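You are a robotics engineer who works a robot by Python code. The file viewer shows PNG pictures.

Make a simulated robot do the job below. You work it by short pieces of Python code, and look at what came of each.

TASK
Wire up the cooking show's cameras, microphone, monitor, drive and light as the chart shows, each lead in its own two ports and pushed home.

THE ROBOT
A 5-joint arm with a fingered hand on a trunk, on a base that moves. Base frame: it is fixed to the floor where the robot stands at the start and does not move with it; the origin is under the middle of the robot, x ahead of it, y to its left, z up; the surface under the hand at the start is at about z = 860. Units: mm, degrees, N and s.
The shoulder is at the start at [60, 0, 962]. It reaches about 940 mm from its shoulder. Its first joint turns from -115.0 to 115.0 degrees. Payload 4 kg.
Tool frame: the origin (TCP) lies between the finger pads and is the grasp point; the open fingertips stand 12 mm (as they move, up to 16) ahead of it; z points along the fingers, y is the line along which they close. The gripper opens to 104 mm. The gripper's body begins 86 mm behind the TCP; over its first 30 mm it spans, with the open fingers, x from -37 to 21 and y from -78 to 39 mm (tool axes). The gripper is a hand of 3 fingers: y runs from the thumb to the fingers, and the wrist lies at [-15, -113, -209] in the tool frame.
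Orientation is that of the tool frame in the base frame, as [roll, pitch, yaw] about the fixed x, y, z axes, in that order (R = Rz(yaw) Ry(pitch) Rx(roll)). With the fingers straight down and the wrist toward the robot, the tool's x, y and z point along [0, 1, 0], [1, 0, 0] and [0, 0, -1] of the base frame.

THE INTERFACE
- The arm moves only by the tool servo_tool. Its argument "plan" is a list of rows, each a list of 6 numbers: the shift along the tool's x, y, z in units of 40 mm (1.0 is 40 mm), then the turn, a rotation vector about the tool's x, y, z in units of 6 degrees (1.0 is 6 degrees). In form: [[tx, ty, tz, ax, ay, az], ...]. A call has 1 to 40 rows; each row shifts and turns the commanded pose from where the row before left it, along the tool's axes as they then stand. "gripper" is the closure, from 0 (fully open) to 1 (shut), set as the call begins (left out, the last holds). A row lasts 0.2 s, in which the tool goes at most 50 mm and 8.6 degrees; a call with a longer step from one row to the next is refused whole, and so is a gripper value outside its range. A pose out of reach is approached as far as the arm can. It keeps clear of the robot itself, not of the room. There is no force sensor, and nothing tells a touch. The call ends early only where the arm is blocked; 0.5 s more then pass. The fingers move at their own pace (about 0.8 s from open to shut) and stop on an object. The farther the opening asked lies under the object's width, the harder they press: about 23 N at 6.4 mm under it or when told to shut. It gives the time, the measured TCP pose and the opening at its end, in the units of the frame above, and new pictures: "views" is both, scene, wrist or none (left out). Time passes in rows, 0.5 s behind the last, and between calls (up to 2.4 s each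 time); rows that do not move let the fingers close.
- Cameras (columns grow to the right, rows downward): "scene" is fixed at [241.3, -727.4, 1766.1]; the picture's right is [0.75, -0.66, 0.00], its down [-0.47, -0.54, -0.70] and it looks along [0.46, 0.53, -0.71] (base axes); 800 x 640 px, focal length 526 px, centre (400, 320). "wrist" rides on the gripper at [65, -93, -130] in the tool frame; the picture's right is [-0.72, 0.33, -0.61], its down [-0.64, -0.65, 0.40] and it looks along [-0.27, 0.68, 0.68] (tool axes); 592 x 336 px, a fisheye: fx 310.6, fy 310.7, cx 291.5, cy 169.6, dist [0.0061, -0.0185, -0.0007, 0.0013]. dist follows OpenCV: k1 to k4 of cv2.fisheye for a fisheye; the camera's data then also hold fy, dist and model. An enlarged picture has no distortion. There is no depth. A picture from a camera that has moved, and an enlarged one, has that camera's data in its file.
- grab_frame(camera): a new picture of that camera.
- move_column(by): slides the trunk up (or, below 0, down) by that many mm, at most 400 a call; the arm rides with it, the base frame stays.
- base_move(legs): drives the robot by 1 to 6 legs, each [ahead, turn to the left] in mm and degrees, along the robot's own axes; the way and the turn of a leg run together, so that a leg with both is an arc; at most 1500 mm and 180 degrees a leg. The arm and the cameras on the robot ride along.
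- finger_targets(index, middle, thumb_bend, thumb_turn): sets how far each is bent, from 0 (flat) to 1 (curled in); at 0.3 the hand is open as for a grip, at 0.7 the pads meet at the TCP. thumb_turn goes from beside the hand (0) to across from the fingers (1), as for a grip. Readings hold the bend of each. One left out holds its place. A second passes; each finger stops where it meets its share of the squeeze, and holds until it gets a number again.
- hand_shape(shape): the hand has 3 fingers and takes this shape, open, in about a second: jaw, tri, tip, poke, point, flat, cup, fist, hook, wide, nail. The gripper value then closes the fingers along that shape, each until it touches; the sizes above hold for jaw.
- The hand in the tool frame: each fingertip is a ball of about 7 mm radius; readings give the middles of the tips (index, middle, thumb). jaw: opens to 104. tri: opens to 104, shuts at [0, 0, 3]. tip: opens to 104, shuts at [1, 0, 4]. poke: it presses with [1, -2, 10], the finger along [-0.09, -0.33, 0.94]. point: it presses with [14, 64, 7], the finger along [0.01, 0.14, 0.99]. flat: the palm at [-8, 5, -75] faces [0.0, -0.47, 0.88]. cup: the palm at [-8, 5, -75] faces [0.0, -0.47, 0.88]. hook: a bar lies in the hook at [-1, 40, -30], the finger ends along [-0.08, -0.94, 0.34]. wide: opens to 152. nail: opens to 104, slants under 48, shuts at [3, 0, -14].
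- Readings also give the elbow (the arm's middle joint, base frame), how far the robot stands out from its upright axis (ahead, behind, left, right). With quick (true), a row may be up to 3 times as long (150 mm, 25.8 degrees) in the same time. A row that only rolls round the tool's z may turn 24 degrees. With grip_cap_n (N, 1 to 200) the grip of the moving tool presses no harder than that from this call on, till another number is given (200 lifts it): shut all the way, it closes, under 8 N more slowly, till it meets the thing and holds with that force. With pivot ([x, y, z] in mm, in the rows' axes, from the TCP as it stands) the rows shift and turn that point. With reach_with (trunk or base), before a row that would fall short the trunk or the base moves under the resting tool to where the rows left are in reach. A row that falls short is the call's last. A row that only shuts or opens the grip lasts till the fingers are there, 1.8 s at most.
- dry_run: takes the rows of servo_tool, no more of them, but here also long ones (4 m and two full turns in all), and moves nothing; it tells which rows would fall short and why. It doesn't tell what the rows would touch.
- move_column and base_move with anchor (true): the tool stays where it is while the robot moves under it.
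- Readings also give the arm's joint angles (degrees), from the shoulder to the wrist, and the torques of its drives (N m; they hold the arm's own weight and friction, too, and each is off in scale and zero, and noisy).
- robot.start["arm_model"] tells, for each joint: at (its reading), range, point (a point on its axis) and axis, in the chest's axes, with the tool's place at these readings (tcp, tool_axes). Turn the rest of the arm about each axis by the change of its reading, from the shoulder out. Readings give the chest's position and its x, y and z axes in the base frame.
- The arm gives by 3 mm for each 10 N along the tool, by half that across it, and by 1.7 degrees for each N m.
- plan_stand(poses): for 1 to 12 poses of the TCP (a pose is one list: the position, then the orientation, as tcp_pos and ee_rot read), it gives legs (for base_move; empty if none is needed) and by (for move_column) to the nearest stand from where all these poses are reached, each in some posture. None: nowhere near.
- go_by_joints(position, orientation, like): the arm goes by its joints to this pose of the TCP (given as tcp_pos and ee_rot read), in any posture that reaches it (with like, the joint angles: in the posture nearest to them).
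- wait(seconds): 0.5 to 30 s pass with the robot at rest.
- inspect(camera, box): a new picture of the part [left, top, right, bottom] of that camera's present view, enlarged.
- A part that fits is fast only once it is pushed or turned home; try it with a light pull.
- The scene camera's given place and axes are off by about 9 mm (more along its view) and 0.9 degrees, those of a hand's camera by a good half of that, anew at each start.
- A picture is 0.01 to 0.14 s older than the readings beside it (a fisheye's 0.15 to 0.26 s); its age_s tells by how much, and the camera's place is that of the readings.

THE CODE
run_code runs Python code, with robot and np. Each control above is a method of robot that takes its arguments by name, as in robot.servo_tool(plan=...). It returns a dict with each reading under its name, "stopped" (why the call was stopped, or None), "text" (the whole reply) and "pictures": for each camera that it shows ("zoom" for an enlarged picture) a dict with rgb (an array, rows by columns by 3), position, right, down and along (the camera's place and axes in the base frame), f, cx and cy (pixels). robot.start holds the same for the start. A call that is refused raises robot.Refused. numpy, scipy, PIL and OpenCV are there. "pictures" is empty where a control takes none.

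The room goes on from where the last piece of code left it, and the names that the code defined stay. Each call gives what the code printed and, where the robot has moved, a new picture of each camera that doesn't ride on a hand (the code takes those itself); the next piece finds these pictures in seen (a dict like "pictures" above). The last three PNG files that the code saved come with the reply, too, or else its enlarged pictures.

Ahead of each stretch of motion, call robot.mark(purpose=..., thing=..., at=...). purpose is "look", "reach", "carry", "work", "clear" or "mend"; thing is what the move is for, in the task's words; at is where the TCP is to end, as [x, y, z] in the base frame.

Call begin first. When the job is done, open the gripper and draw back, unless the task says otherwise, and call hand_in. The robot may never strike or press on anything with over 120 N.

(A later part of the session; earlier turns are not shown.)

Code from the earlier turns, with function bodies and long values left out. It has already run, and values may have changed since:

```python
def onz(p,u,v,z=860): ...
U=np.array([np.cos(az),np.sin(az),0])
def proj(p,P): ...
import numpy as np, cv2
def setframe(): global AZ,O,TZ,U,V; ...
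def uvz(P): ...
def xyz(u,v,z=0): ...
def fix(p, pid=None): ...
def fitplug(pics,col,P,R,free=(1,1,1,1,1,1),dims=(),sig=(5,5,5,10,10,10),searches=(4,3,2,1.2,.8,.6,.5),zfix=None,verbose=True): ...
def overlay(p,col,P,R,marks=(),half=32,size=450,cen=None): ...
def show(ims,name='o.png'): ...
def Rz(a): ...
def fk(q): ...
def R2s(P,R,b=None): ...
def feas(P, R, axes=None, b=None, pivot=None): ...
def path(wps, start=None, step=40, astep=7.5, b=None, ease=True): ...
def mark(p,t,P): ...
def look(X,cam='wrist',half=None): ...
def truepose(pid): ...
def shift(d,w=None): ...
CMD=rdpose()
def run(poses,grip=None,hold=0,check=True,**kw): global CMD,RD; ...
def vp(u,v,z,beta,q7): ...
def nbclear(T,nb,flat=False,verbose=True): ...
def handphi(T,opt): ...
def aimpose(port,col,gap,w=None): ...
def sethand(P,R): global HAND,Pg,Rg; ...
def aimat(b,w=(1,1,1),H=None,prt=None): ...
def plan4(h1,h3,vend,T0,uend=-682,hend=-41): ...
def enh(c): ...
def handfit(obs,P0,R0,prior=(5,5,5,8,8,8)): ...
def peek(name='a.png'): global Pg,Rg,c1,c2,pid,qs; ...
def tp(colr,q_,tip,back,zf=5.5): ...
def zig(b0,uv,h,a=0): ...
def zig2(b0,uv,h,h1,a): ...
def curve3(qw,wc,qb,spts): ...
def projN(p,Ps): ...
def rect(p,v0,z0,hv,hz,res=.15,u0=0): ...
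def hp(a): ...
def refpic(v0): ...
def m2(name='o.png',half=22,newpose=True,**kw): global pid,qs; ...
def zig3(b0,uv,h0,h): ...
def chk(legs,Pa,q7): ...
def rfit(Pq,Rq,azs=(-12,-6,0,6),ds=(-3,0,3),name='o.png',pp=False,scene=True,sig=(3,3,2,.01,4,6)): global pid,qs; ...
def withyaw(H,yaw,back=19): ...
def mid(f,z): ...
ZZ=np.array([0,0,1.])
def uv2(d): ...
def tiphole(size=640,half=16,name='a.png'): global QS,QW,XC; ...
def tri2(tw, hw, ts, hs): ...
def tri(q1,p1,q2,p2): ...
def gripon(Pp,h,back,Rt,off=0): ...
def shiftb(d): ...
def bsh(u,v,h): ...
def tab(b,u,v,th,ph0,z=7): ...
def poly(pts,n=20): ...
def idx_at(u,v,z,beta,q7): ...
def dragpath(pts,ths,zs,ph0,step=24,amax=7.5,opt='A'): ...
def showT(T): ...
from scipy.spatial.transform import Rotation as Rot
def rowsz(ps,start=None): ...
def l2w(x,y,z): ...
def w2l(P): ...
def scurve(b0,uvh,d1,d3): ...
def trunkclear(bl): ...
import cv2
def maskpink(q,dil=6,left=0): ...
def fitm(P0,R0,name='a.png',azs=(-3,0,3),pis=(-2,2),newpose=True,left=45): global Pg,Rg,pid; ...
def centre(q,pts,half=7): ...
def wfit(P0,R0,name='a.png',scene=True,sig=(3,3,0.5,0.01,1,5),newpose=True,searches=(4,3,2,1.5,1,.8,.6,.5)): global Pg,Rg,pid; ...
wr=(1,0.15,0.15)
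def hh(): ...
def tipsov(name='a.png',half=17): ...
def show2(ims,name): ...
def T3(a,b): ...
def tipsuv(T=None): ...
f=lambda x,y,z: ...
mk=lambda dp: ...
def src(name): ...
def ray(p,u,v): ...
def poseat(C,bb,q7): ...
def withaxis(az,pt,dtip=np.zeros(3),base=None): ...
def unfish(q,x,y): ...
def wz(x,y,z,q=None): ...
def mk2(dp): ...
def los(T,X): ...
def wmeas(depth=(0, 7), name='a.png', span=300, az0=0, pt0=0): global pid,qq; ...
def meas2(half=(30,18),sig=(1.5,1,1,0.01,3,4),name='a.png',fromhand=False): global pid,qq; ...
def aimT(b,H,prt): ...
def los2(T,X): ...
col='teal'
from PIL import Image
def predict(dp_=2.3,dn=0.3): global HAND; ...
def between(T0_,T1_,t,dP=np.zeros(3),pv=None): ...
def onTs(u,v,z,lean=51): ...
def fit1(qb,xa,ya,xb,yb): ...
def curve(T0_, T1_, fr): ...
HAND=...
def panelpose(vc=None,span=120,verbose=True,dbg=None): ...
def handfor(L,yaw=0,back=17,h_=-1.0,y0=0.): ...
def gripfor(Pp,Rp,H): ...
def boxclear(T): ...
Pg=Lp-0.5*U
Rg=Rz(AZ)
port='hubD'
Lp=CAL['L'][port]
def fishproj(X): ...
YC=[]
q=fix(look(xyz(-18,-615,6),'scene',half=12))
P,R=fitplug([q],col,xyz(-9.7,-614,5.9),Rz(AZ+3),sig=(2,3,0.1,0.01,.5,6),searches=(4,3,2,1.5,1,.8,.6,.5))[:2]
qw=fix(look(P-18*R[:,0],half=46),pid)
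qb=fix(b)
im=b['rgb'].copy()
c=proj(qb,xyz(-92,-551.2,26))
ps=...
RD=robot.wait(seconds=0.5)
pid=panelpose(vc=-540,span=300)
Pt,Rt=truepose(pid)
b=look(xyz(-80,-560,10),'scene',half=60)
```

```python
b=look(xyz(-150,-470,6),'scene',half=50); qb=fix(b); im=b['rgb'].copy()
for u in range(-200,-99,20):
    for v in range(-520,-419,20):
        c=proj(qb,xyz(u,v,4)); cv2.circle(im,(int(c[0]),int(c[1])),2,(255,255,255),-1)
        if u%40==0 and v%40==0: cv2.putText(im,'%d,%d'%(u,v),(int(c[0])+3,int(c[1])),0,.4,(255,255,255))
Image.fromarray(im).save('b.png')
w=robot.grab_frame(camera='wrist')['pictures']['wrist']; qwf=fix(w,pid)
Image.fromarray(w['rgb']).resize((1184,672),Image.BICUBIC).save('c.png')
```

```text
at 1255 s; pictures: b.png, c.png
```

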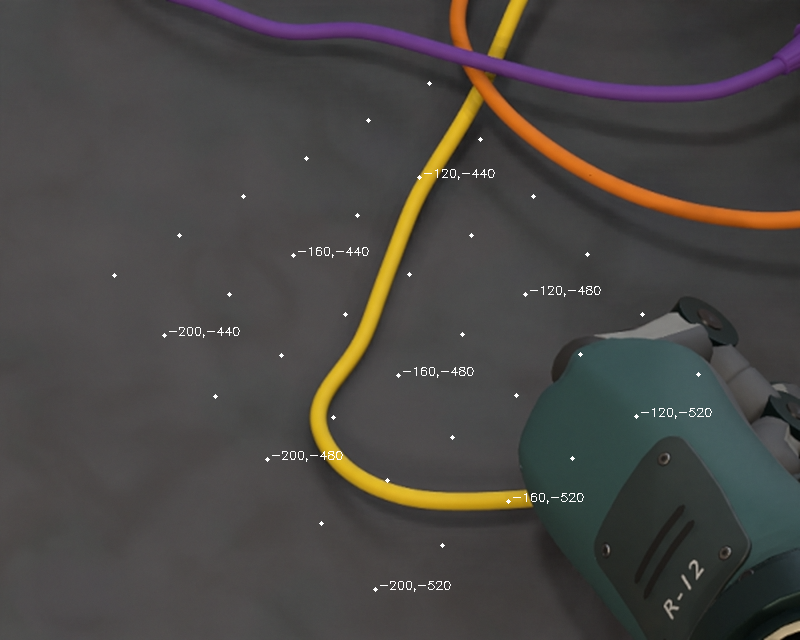

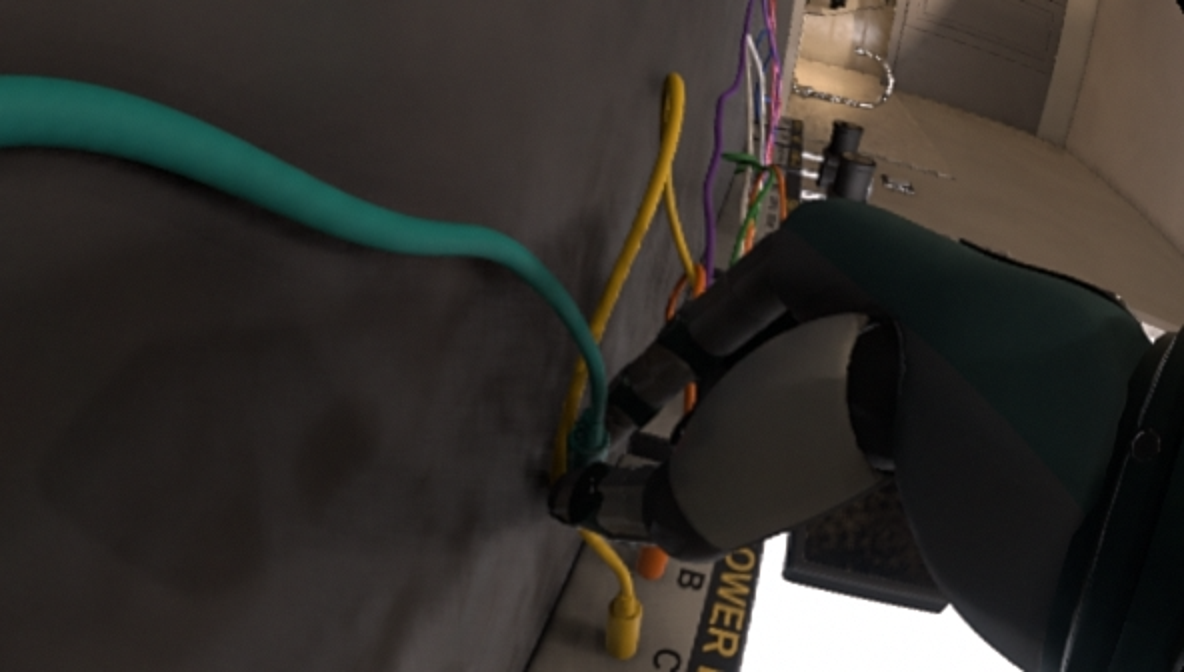

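```python
H1=HAND
ps=[onTs(u,v,z) for u,v,z in [(-92.5,-551,13),(-94,-549,24),(-100,-540,36),(-112,-521,42),(-127,-497,42),(-140,-474,37),(-147,-461,27),(-148,-458,21)]]
print(rowsz(ps))
mark('mend','teal lead, plug onto the flat yellow cord for a deeper grip',ps[-1][0]-12*ZZ)
run(ps)
pid=panelpose(vc=-460,span=300)
Pt,Rt=truepose(pid)
wfit(Pt+Rt@HAND[0],Rt@HAND[1],sig=(2,2,2,0.01,6,4),newpose=False); print('hh',hh())
b=look(xyz(-135,-450,6),'scene',half=35); qb=fix(b); im=b['rgb'].copy()
for u in range(-160,-99,10):
    for v in range(-470,-429,10):
        c=proj(qb,xyz(u,v,2.2)); cv2.circle(im,(int(c[0]),int(c[1])),2,(255,255,255),-1)
        if u%20==0 and v%20==0: cv2.putText(im,'%d,%d'%(u,v),(int(c[0])+3,int(c[1])),0,.4,(255,255,255))
Image.fromarray(im).save('b.png')
w=robot.grab_frame(camera='wrist')['pictures']['wrist']; qwf=fix(w,pid)
Image.fromarray(w['rgb']).resize((1184,672),Image.BICUBIC).save('c.png')
```

```text
(array([0. , 0.2, 0.7, 1.5, 1.9, 1.6, 0.9, 0.2]), array([ 4.4, 11.3, 16.1, 23.2, 28.2, 26.8, 17.8,  6.8]))
t 1257.2 tcp uvz [-150.5  -457.39   20.34] err [ 1.45  1.23 -1.95] [-0.07  0.06 -0.  ] late [-1.71  2.07 -1.99] w 4.7 
 panel pose 435 0 patches, dp [-1.35 -1.04  1.47] [0. 0. 0.] rms 0.00 | ports: pose 435 0 ports, dp [0. 0. 0. 0. 0. 0.] max res 0.0
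 panel pose 436 0 patches, dp [-1.35 -1.04  1.47] [0. 0. 0.] rms 0.00 | ports: pose 436 0 ports, dp [0. 0. 0. 0. 0. 0.] max res 0.0
 panel pose 437 0 patches, dp [-1.35 -1.04  1.47] [0. 0. 0.] rms 0.00 | ports: pose 437 0 ports, dp [0. 0. 0. 0. 0. 0.] max res 0.0
 fit teal n [28, 32] inl [25, 23] med [0.12, 0.17] d [ 1.92 -2.05 -0.88  0.   -1.42 -3.78] sd [0.3  0.16 0.24 1.03 0.47]
uvz [-128.86 -454.05   16.55] az 14.0 pitch -3.4 roll -0.4  in hand: lean 54.4 yaw -2.1 [-10.5  -1.7  22.9]
 tips (back, y, above axis) [[21.3, 12.6, 0.5], [20.8, -11.1, 3.3]]
 tips apart 23.7 [0.09, -18.39, 1.22, -5.25, 0.07, -0.67, -0.11]
hh 2.213707808741425
at 1257 s; pictures: scene, a.png, b.png, c.png
```

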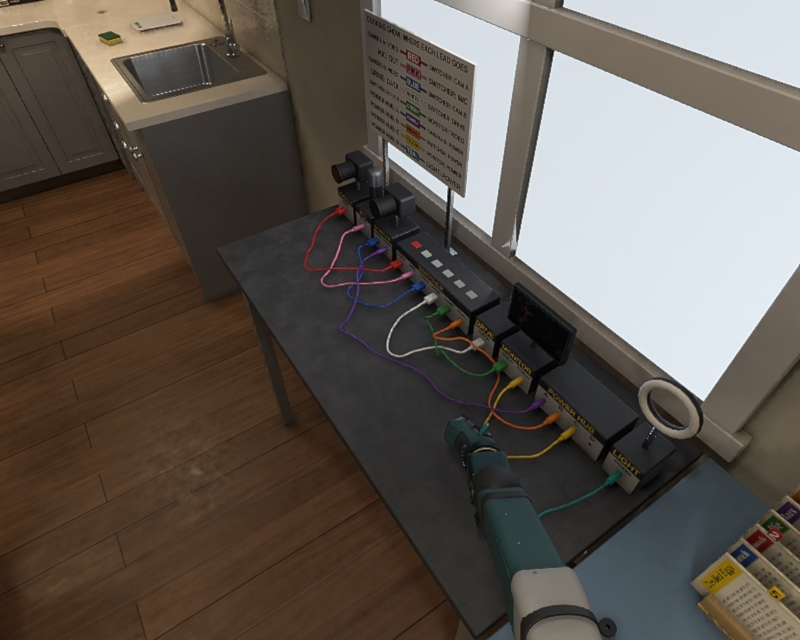

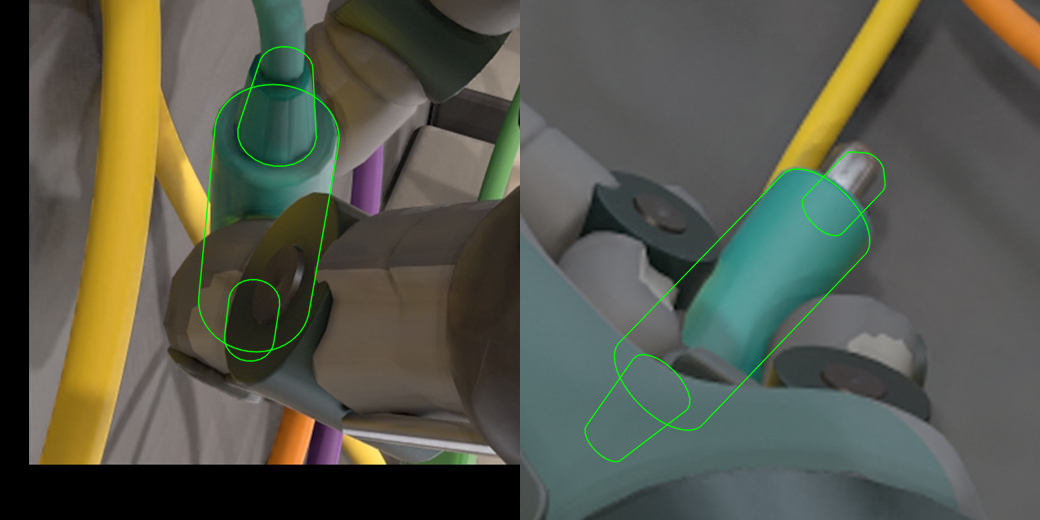

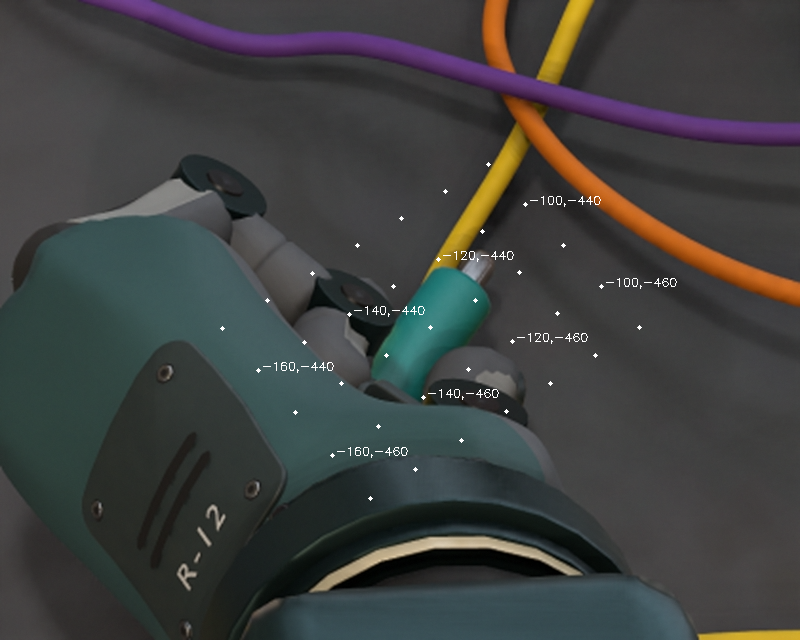

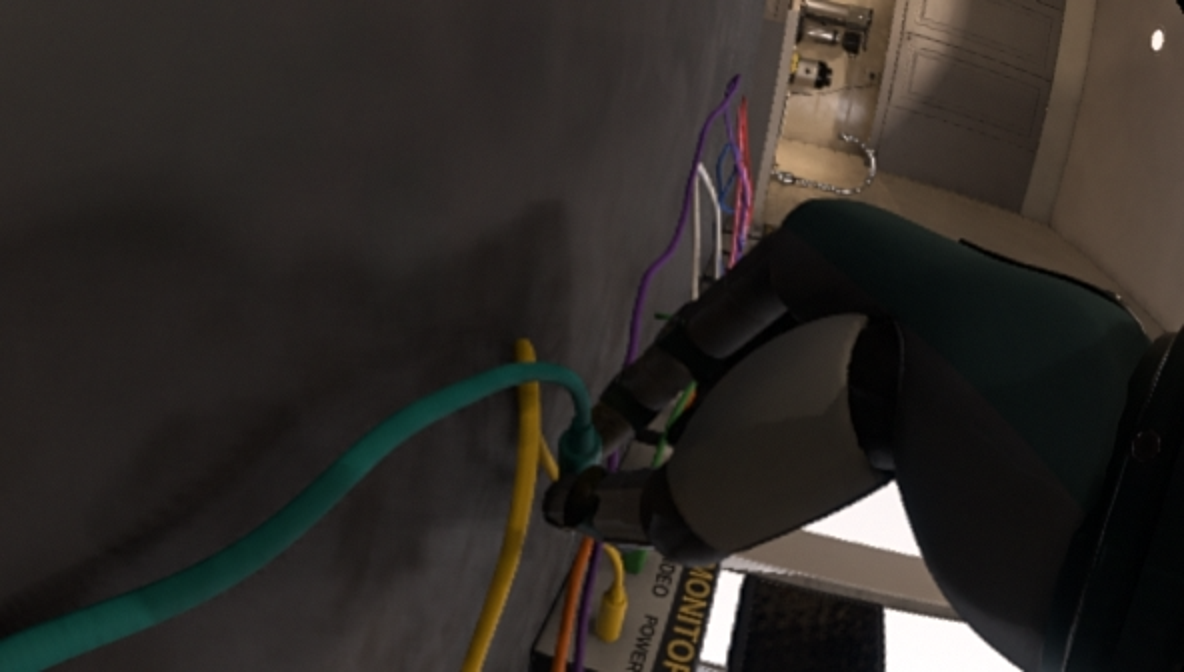

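```python
b=look(xyz(-135,-452,6),'scene',half=14); qb=fix(b); im=(255*(b['rgb']/255.)**.7).astype(np.uint8).copy()
for u,v in [(-120,-441),(-130,-447),(-140,-453.5),(-150,-460)]:
    for dv in (-2.5,2.5):
        c=proj(qb,xyz(u,v+dv,2.2)); cv2.circle(im,(int(c[0]),int(c[1])),3,(255,0,0),-1)
Image.fromarray(im).save('b.png')
for x,y in [(541,433),(548,455),(556,477)]: print([uvz(wz(x,y,z,qwf)).round(0)[:2].tolist() for z in (2.2,4,6,8)])
```

```text
[[-147.0, -448.0], [-151.0, -454.0], [-156.0, -460.0], [-161.0, -466.0]]
[[-131.0, -439.0], [-136.0, -445.0], [-142.0, -451.0], [-147.0, -458.0]]
[[-112.0, -427.0], [-117.0, -433.0], [-124.0, -440.0], [-130.0, -447.0]]
at 1257 s; pictures: b.png
```

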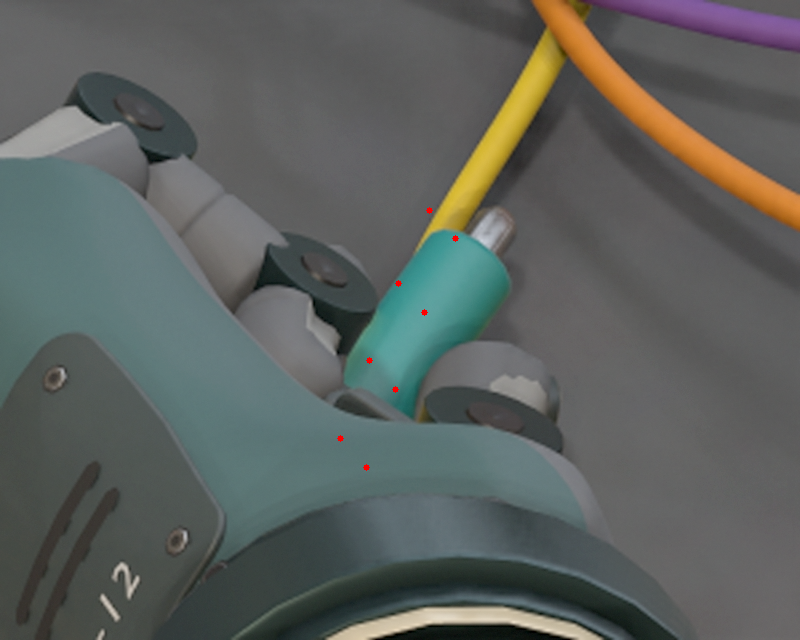

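```python
run([onTs(-148,-458,z) for z in (15,11,8.5)]); RD=robot.wait(seconds=0.5); print(RD['fingertips'],RD['joint torques'])
pid=panelpose(vc=-460,span=300,verbose=False)
wfit(xyz(-129,-453.5,9),Rz(AZ+17)@Rot.from_euler('y',2,degrees=True).as_matrix(),sig=(2,2,2,0.01,6,4),newpose=False); print('hh',hh())
```

```text
t 1258.2 tcp uvz [-151.72 -459.14   10.03] err [ 0.24 -0.52  0.25] [-0.   -0.01  0.04] late [-0.34 -0.1  -0.9 ] w 4.7 
[[1.2, 10.9, 5.6], [-8.9, -4.6, -48.0], [-0.9, -12.8, 3.7]] [-1.11, -17.36, 1.18, -4.42, 0.06, -0.35, -0.03]
 fit teal n [39, 48] inl [28, 38] med [0.15, 0.12] d [-1.55 -2.69 -2.56  0.    0.17  6.16] sd [0.19 0.09 0.17 0.7  0.31]
uvz [-130.33 -455.03    6.45] az 23.2 pitch -2.2 roll 0.2  in hand: lean 53.2 yaw 7.1 [-9.9  0.3 19.8]
 tips (back, y, above axis) [[16.5, 10.6, -0.4], [19.7, -13.1, 2.5]]
 tips apart 23.7 [-1.11, -17.36, 1.18, -4.42, 0.06, -0.35, -0.03]
hh 1.3570099277010952
at 1259 s; pictures: scene, a.png
```

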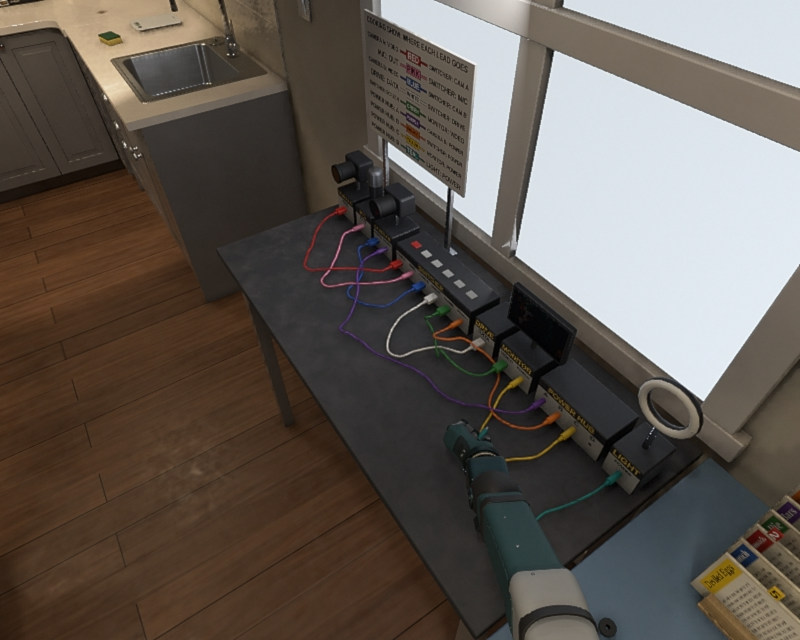

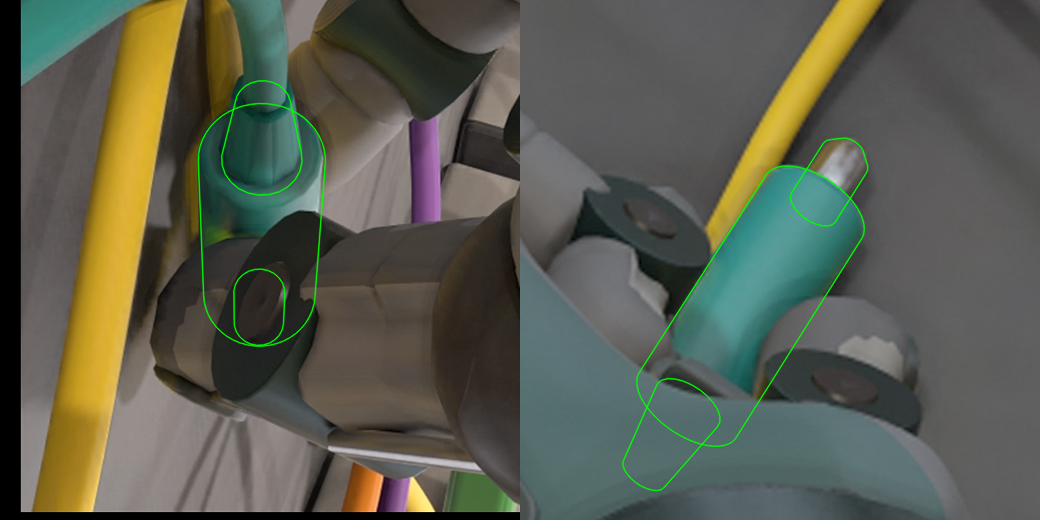

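```python
ps=[onTs(u,v,z) for u,v,z in [(-148.5,-458,13),(-152,-460,23),(-163,-468,31),(-179,-481,33),(-193,-492,31),(-199,-496.5,28)]]
print(rowsz(ps),handphi(ps[-1],'A'))
mark('mend','teal lead, nose onto the yellow cord for a deeper grip',ps[-1][0]-19*ZZ)
run(ps)
pid=panelpose(vc=-480,span=300,verbose=False)
Pt,Rt=truepose(pid)
wfit(Pt+Rt@HAND[0],Rt@HAND[1],sig=(2,2,2,0.01,6,4),newpose=False); print('hh',hh())
b=look(xyz(-180,-488,10),'scene',half=22); qb=fix(b); Image.fromarray(b['rgb']).save('b.png')
a=look(xyz(-185,-492,12),'wrist',half=60); qa=fix(a,pid); Image.fromarray(a['rgb']).save('c.png')
```

```text
(array([0. , 0.1, 0.4, 0.6, 0.5, 0.2]), array([ 4.5, 10.8, 15.8, 20.7, 17.9,  8.1])) 17.984801528091083
t 1260.4 tcp uvz [-202.15 -498.53   30.17] err [ 0.78 -1.28  0.88] [-0.09  0.02 -0.1 ] late [-0.15 -1.46  0.73] w 4.7 
 fit teal n [38, 37] inl [35, 30] med [0.07, 0.05] d [ 1.77  1.11 -1.08  0.    0.57 -1.31] sd [0.16 0.07 0.14 0.61 0.29]
uvz [-180.52 -491.     24.09] az 23.6 pitch -2.8 roll 0.1  in hand: lean 53.7 yaw 5.8 [-9.9  1.2 21.8]
 tips (back, y, above axis) [[18.6, 9.7, 0.7], [21.3, -14.0, 3.5]]
 tips apart 23.7 [-0.35, -17.47, 1.27, -4.56, 0.07, -0.69, -0.12]
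hh 2.370690261305033
at 1261 s; pictures: scene, a.png, b.png, c.png
```

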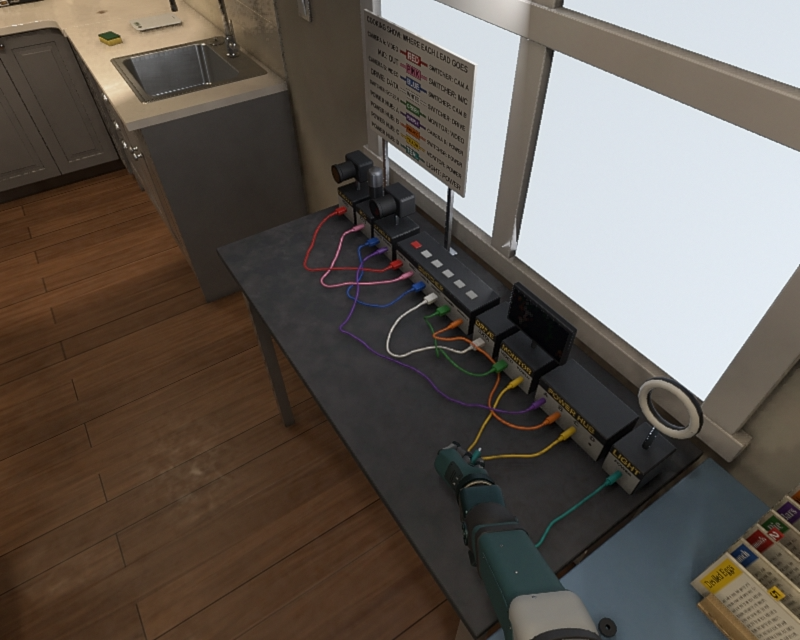

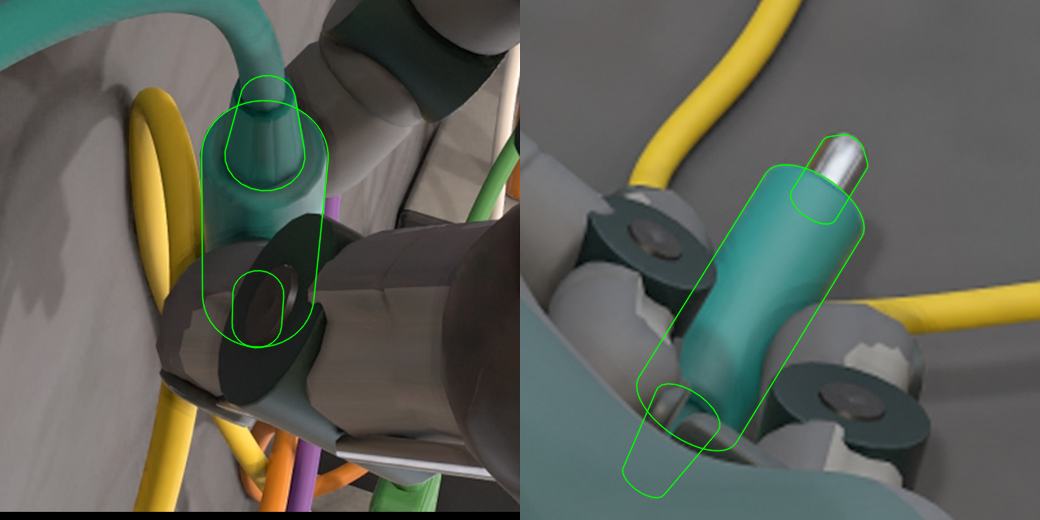

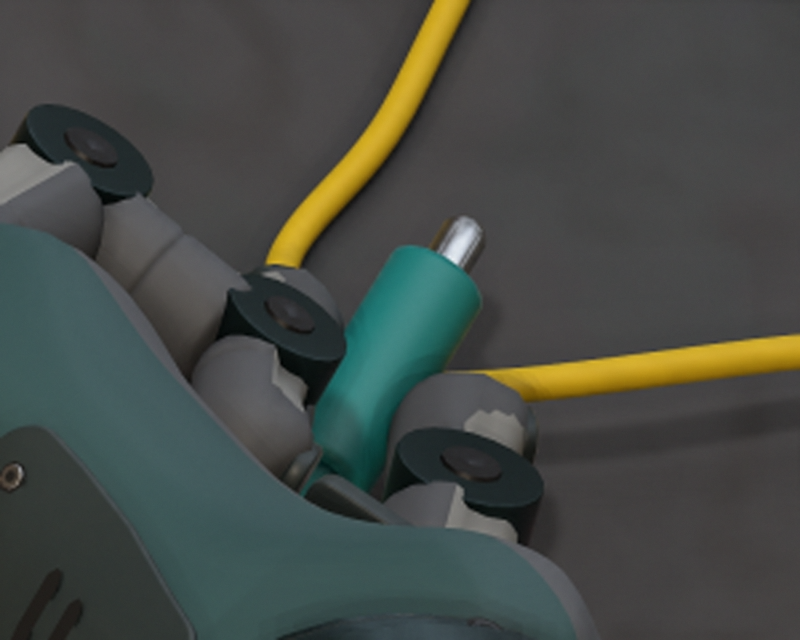

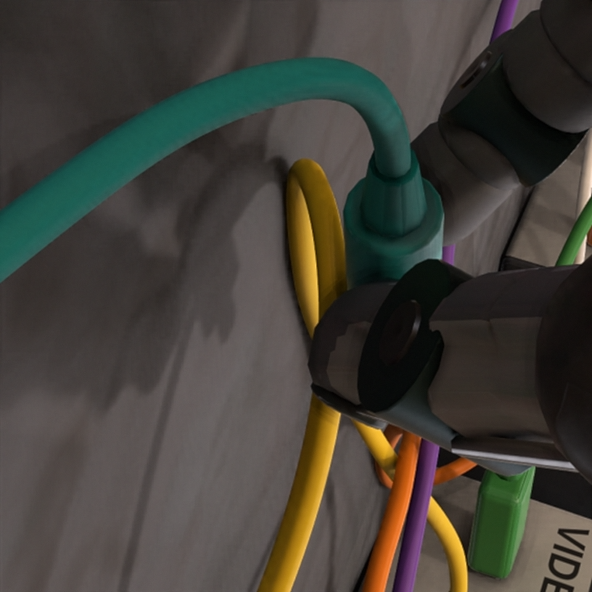

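```python
for x,y in [(385,135),(330,198),(298,232),(285,262)]: print('far',uvz(onz(qb,x,y,TZ+2.4)).round(1))
cur=np.array([(305,172),(318,200),(328,240),(334,280),(325,400),(310,470),(290,550),(276,590)],float)
for x,y in [(470,382),(530,384),(640,368),(780,352)]:
    zs=np.arange(0,34,1.); e=[]
    for z in zs:
        p=proj(qa,onz(qb,x,y,TZ+z)); e.append(p[0]-np.interp(p[1],cur[:,1],cur[:,0]))
    z=np.interp(0,e,zs); print('near',uvz(onz(qb,x,y,TZ+z)).round(1),proj(qa,onz(qb,x,y,TZ+z)).round(0))
for x,y in [(305,172),(318,200),(328,240),(334,280),(299,200),(304,260)]: print((x,y),[uvz(onz(qa,x,y,TZ+z)).round(0)[:2].tolist() for z in (2.4,5,8,11,14,17)])
```

```text
far [-163.1 -463.7    2.4]
far [-174.1 -466.7    2.4]
far [-180.2 -468.1    2.4]
far [-184.  -470.4    2.4]
near [-183.2 -501.2   19. ] [329. 345.]
near [-178.3 -505.9   20.7] [325. 401.]
near [-166.5 -511.6   21. ] [302. 500.]
near [-152.  -519.3   21.9] [276. 628.]
(305, 172) [[-184.0, -469.0], [-190.0, -476.0], [-196.0, -485.0], [-203.0, -494.0], [-210.0, -503.0], [-217.0, -512.0]]
(318, 200) [[-173.0, -461.0], [-180.0, -469.0], [-187.0, -478.0], [-194.0, -488.0], [-202.0, -497.0], [-209.0, -507.0]]
(328, 240) [[-160.0, -453.0], [-167.0, -461.0], [-175.0, -471.0], [-183.0, -481.0], [-191.0, -491.0], [-199.0, -501.0]]
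(334, 280) [[-146.0, -446.0], [-154.0, -455.0], [-163.0, -465.0], [-171.0, -475.0], [-180.0, -486.0], [-189.0, -496.0]]
(299, 200) [[-180.0, -470.0], [-186.0, -478.0], [-193.0, -487.0], [-200.0, -496.0], [-207.0, -505.0], [-214.0, -513.0]]
(304, 260) [[-164.0, -464.0], [-171.0, -472.0], [-179.0, -482.0], [-186.0, -491.0], [-194.0, -500.0], [-202.0, -509.0]]
at 1261 s; pictures: none, as the robot has not moved
```

```python
ps=[onTs(u,v,z,l) for u,v,z,l in [(-200.5,-493.5,24,51.5),(-201,-492.3,18,52.5),(-201,-492.3,13,53),(-201,-492.3,9.5,53),(-201,-492.3,7.0,53)]]
print(uvz(ps[-1][0]+ps[-1][1]@np.array([65,-93,-130.])))
run(ps); RD=robot.wait(seconds=0.5); print(RD['fingertips'],RD['joint torques'])
pid=panelpose(vc=-480,span=300,verbose=False)
wfit(xyz(-182.5,-487,11),Rz(AZ+22)@Rot.from_euler('y',-9,degrees=True).as_matrix(),sig=(2,2,2,0.01,8,4),newpose=False); print('hh',hh())
```

```text
[-309.6  -627.8    34.47]
t 1261.8 tcp uvz [-204.34 -491.37    9.55] err [0.62 1.77 1.4 ] [ 0.13 -0.04  0.09] late [-0.47  2.04 -1.38] w 4.7 
[[1.2, 10.9, 5.6], [-8.9, -4.6, -48.0], [-0.9, -13.5, 3.6]] [-1.06, -15.25, 1.36, -3.74, 0.05, -0.25, -0.03]
 fit teal n [45, 54] inl [32, 51] med [0.12, 0.12] d [-1.15  0.34 -0.2   0.    0.56  3.1 ] sd [0.09 0.06 0.11 0.55 0.29]
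uvz [-183.96 -486.35   10.48] az 25.1 pitch 8.4 roll -0.5  in hand: lean 44.7 yaw 5.9 [-13.4   0.6  17.6]
 tips (back, y, above axis) [[17.7, 10.3, -1.7], [20.1, -14.1, 1.2]]
 tips apart 24.4 [-1.06, -15.25, 1.36, -3.74, 0.05, -0.25, -0.03]
hh 0.20958981251922007
at 1263 s; pictures: scene, a.png
```

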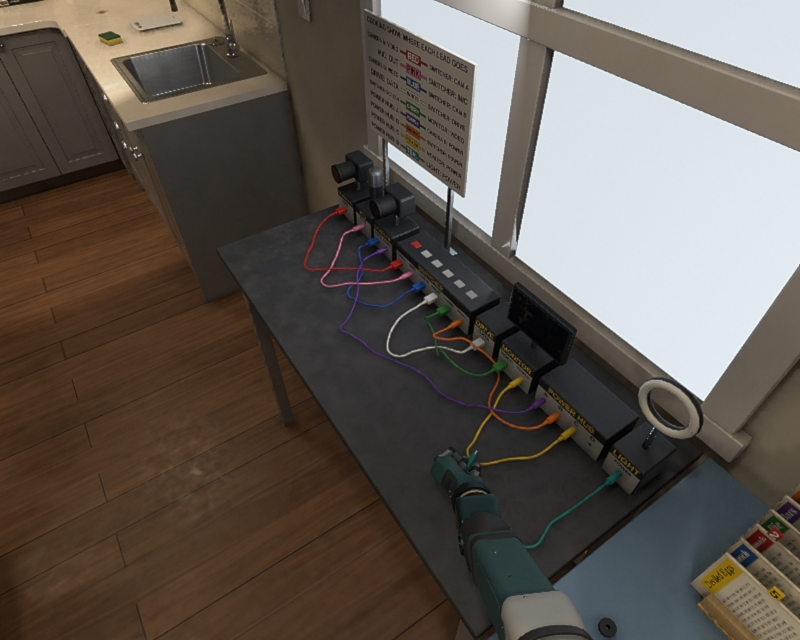

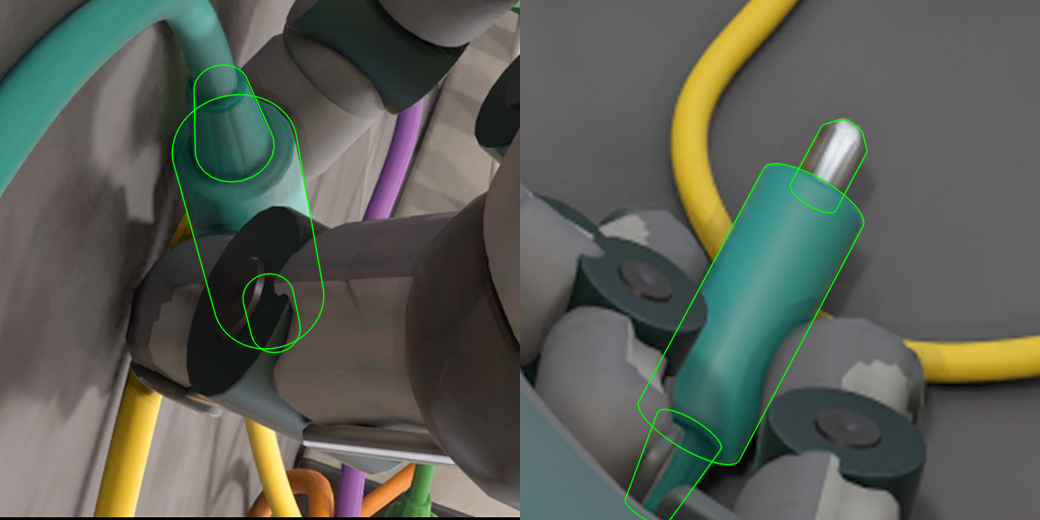

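```python
run([onTs(-201,-492.3,6.0,53)])
run([],grip=1.0,hold=2,grip_cap_n=9); RD=robot.wait(seconds=0.5); print(RD['fingertips'],RD['joint torques'])
pid=panelpose(vc=-480,span=300,verbose=False)
wfit(Pg,Rg,sig=(2,2,2,0.01,4,4),newpose=False); print('hh',hh())
```

```text
t 1262.9 tcp uvz [-205.54 -493.34    8.42] err [-0.58 -0.19  1.27] [ 0.32 -0.16  0.12] late [-1.67  0.07 -2.32] w 4.7 
t 1264.0 tcp uvz [-205.53 -492.77    8.25] err [-0.57  0.37  1.1 ] [ 0.4  -0.18  0.13] late [-0.68  0.18 -1.39] w 6.0 
[[0.8, 9.4, 3.9], [-7.0, -3.1, -58.1], [-0.9, -10.6, 3.0]] [-0.66, -14.09, 1.19, -2.72, 0.08, 0.11, -0.02]
 fit teal n [43, 54] inl [41, 38] med [0.07, 0.2] d [-0.08  1.3  -0.18  0.   -0.9  -0.61] sd [0.1  0.07 0.11 0.55 0.34]
uvz [-184.52 -485.35   10.51] az 24.5 pitch 9.3 roll -0.4  in hand: lean 44.0 yaw 5.3 [-13.7   1.4  17.1]
 tips (back, y, above axis) [[18.7, 8.0, -0.6], [20.0, -12.0, 1.2]]
 tips apart 20.0 [-0.66, -14.09, 1.19, -2.72, 0.08, 0.11, -0.02]
hh -0.156422171875241
at 1265 s; pictures: scene, a.png
```

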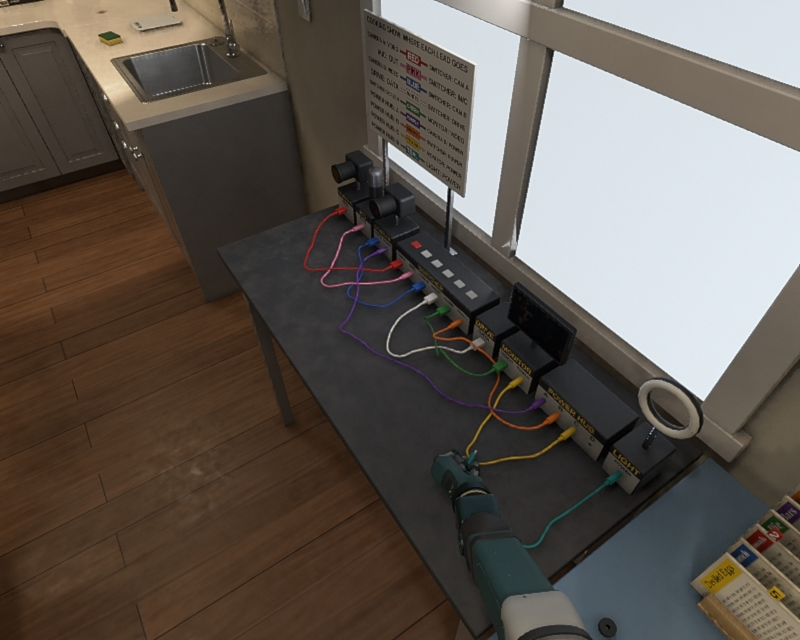

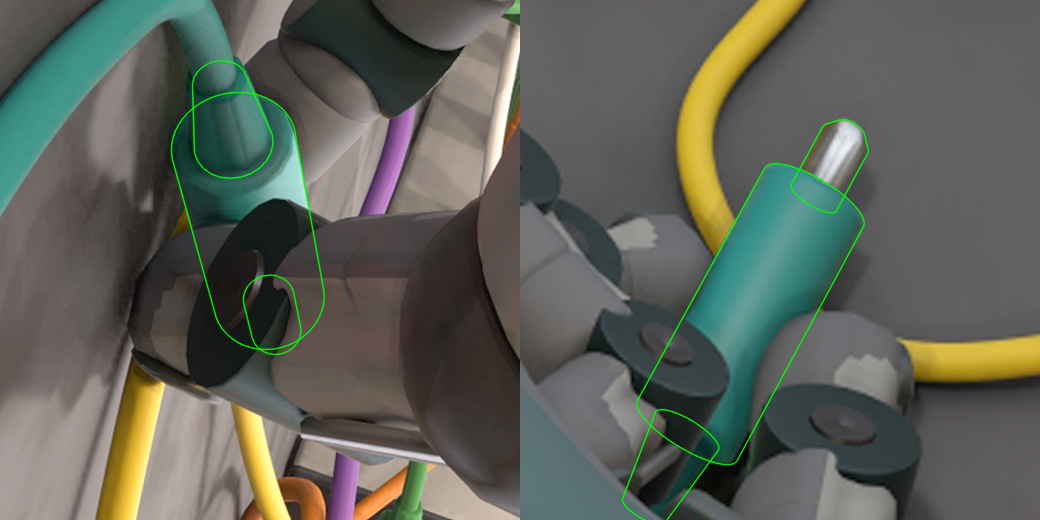

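```python
H0=HAND; predict(0.5,0.5)
TA=aimpose(port,col,4.0,wr); TA=feas(TA[0]+uv2(np.array([0,0.3,-0.5])),TA[1],axes=[U],pivot=HAND[0])
print(uvz(TA[0]),np.round(R2s(*TA),1),los2(TA,Lp),nbclear(TA,'hubC'),nbclear(TA,'light'),uvz(TA[0]+TA[1]@np.array([65,-93,-130.])))
b0,q0=R2s(*CMD)[:2]; b1,q1=R2s(*TA)[:2]; mix=lambda t:(b0+(b1-b0)*t,q0+(q1-q0)*t)
a=uvz(TA[0])
lift=[(CMD[0]+ZZ*dz,CMD[1]) for dz in (4,11)]
ps=lift+path([vp(-203,-503,36,*mix(.1)),vp(-180,-548,42,*mix(.4)),vp(-120,-588,40,*mix(.8)),vp(-60,a[1],a[2]+.5,*mix(1)),TA],start=lift[-1],step=20)
print(rowsz(ps))
mark('carry','teal lead, plug to hub port D',TA[0])
run(ps); RD=robot.wait(seconds=0.5)
meas2(fromhand=True,sig=(2,2,2,0.01,3,3))
```

```text
aim uvz [ -12.99 -597.3    31.33] az 0.4 pitch -0.2 roll 9.5 592
[ -34.67 -597.05   34.25] [ 61.  -49.6   0.   38.4] [50. 87.] {'body': (np.float64(12.2), 'idx2'), 'boot': (np.float64(12.7), 'idx2'), 'cord': (np.float64(14.0), 'idx2'), 'table': (np.float64(21.3), 'th1')} {'body': (np.float64(33.2), 'th2'), 'boot': (np.float64(32.7), 'th2'), 'cord': (np.float64(32.4), 'th2'), 'table': (np.float64(21.3), 'th1')} [-178.63 -684.98   70.57]
(array([0. , 0. , 0.9, 2.3, 2.7, 2.8, 2.9, 2.8, 2.8, 2.6, 2.2, 2. , 1.8, 1.1, 0.3]), array([ 4. ,  7. ,  9.6, 18.1, 19.2, 19.2, 19.2, 19.2, 19.2, 19.2, 19.2, 19.2, 19.2, 19.2,  5.8]))
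t 1267.8 tcp uvz [ -34.02 -595.47   34.7 ] err [0.65 1.58 0.46] [0.03 0.03 0.03] late [-0.4   0.82  0.17] w 6.7 
 panel pose 444 24 patches, dp [ 0.57 -1.62  0.55] [-0.11 -0.01  0.01] rms 0.16 | ports: pose 444 0 ports, dp [0. 0. 0. 0. 0. 0.] max res 0.0
 fit teal n [40, 27] inl [34, 27] med [0.1, 0.07] d [-0.51 -0.53 -0.14  0.    1.26 -3.25] sd [0.18 0.1  0.14 0.52 0.41]
uvz [ -12.37 -598.36   30.94] az -2.6 pitch -1.9 roll 9.4  in hand: lean 44.8 yaw 2.1 [-12.8  -0.   17.4]
 tips (back, y, above axis) [[18.8, 9.4, -0.0], [19.3, -11.7, 1.6]]
TIP [-3.4  -1.52 -0.65] hh 0.38 [-0.38, -17.77, 1.45, -4.9, 0.08, -0.67, -0.1]
at 1268 s; pictures: scene, a.png
```

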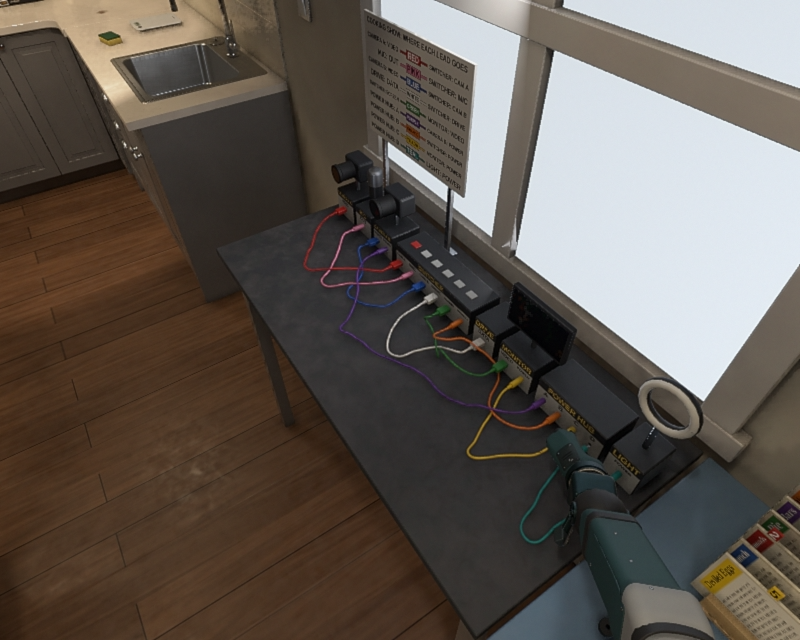

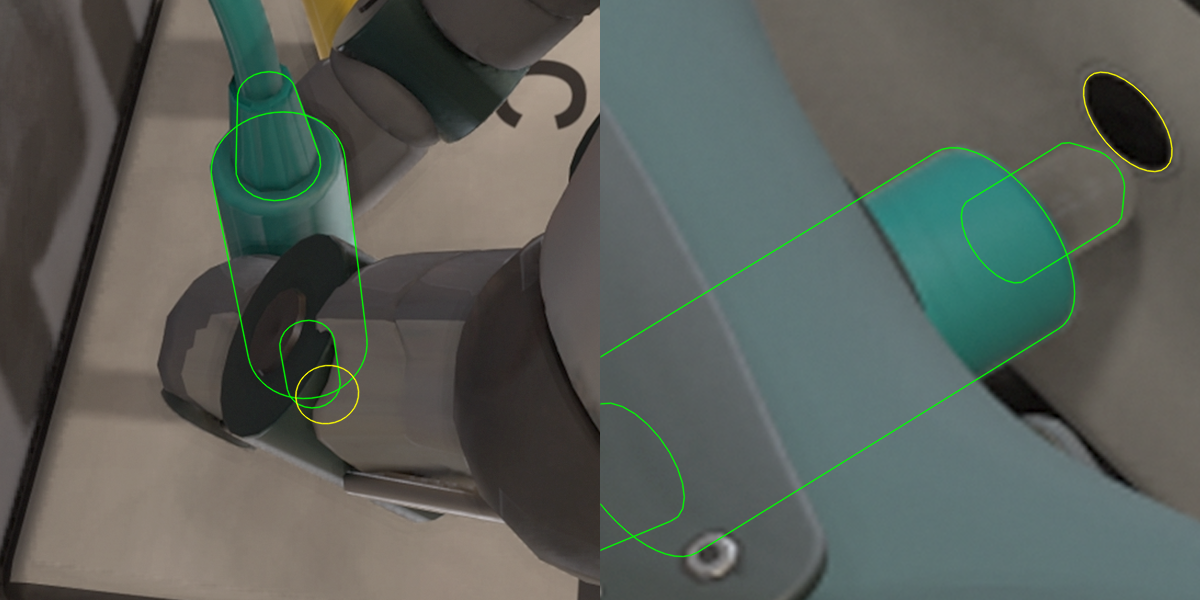

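```python
tipH=HAND[0]+9*HAND[1][:,0]; hH=HAND[1][:,0].copy()
T=withaxis(0,-0.8,uv2(np.array([1.7,1.7,0.65]))); print(np.round(R2s(*T),1),los2(T,Lp),nbclear(T,'hubC'))
ps=[between(CMD,T,.6,pv=tipH),T]; print(rowsz(ps))
mark('work','teal lead, plug into hub port D',T[0]+10*U)
run(ps); RD=robot.wait(seconds=0.5)
meas2(fromhand=True,sig=(1.5,1.5,1.5,0.01,2,1.5))
```

```text
[ 58.  -54.6  -0.   38.6] [45. 76.] {'body': (np.float64(10.3), 'idx2'), 'boot': (np.float64(10.5), 'idx2'), 'cord': (np.float64(11.8), 'idx2'), 'table': (np.float64(22.3), 'th1')}
(array([3.6, 2.4]), array([1. , 0.7]))
t 1269.2 tcp uvz [ -33.01 -596.18   33.39] err [ 0.09  0.22 -0.85] [ 0.15  0.13 -0.04] late [-0.77  0.51 -0.95] w 4.0 
 panel pose 445 34 patches, dp [ 0.56 -1.27  1.1 ] [-0.09 -0.04  0.03] rms 0.16 | ports: pose 445 0 ports, dp [0. 0. 0. 0. 0. 0.] max res 0.0
 fit teal n [40, 27] inl [34, 19] med [0.1, 0.04] d [ 1.29  0.47 -0.27  0.   -0.07  3.66] sd [0.2  0.12 0.19 0.65 0.37]
uvz [  -9.92 -596.42   30.75] az 3.6 pitch -0.5 roll 4.5  in hand: lean 44.7 yaw 5.7 [-13.5   1.4  18.4]
 tips (back, y, above axis) [[19.5, 8.0, 0.2], [20.8, -13.8, 1.4]]
TIP [-0.95  1.37 -0.63] hh 0.66 [-0.31, -17.96, 1.34, -4.8, 0.07, -0.66, -0.08]
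at 1270 s; pictures: scene, a.png
```

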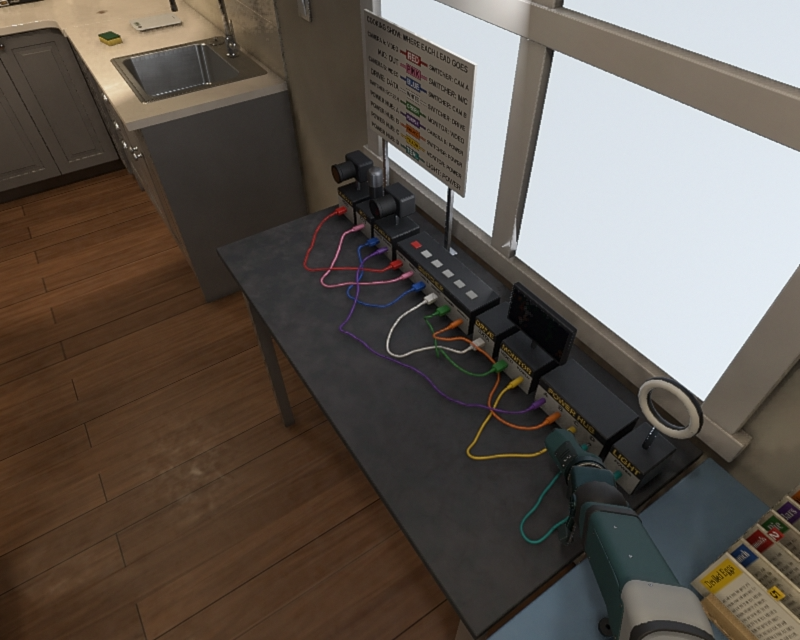

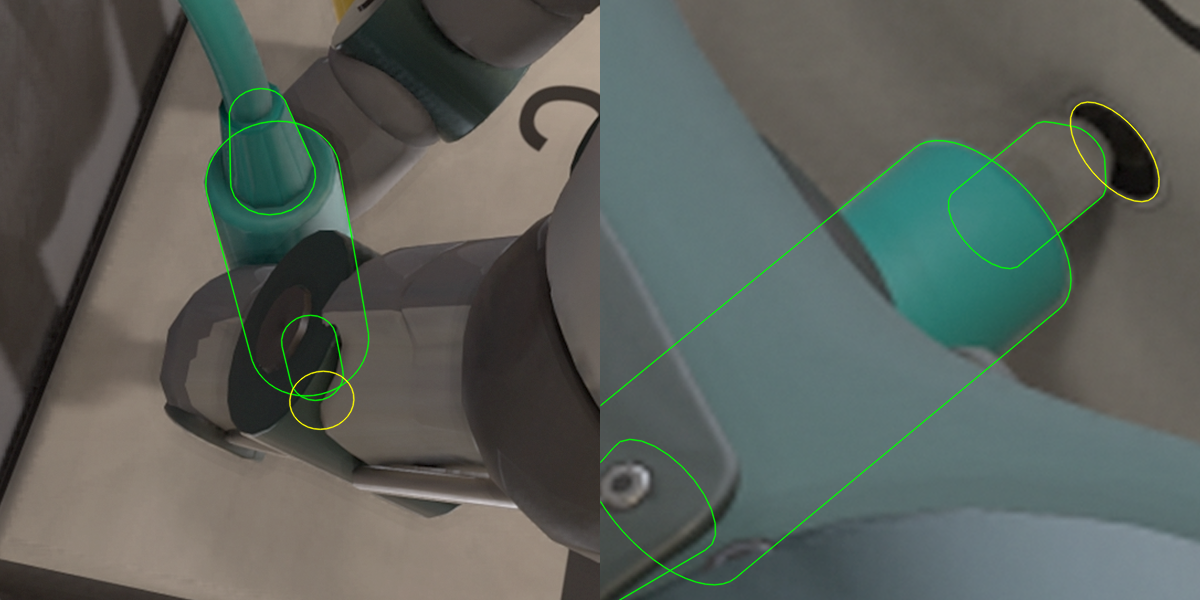

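```python
Pk,Rk=Pg.copy(),Rg.copy()
run([shift(uv2(np.array(d))) for d in [(-0.2,-1.1,0.7),(0.6,-1.15,0.7),(2.6,-1.1,0.5),(5.0,-1.1,0.1),(7.5,-1.2,-0.2)]],grip_cap_n=12); RD=robot.wait(seconds=0.5)
Pg=Lp-6.8*U; Rg=Rz(AZ+1)
meas2(sig=(2.5,1.5,1.5,.01,5,4))
```

```text
t 1271.1 tcp uvz [ -27.29 -597.1    32.  ] err [-1.69  0.43 -2.05] [-0.02  0.37  0.1 ] late [ 0.12  0.17 -1.73] w 5.7 
 panel pose 446 34 patches, dp [ 0.09 -0.72  2.21] [-0.01 -0.04 -0.12] rms 0.16 | ports: pose 446 0 ports, dp [0. 0. 0. 0. 0. 0.] max res 0.0
 fit teal n [41, 20] inl [36, 16] med [0.12, 0.06] d [ 0.47 -1.22 -0.86  0.   -2.24  1.99] sd [0.17 0.12 0.15 0.58 0.38]
uvz [  -6.32 -597.92   31.03] az 3.0 pitch 2.2 roll -0.0  in hand: lean 41.6 yaw 5.3 [-12.5   0.8  16.5]
 tips (back, y, above axis) [[18.4, 8.4, -0.5], [19.6, -12.7, 1.9]]
TIP [ 2.65 -0.22  0.08] hh 0.98 [3.71, -18.4, 1.29, -5.52, 0.05, -0.95, -0.2]
at 1272 s; pictures: scene, a.png
```

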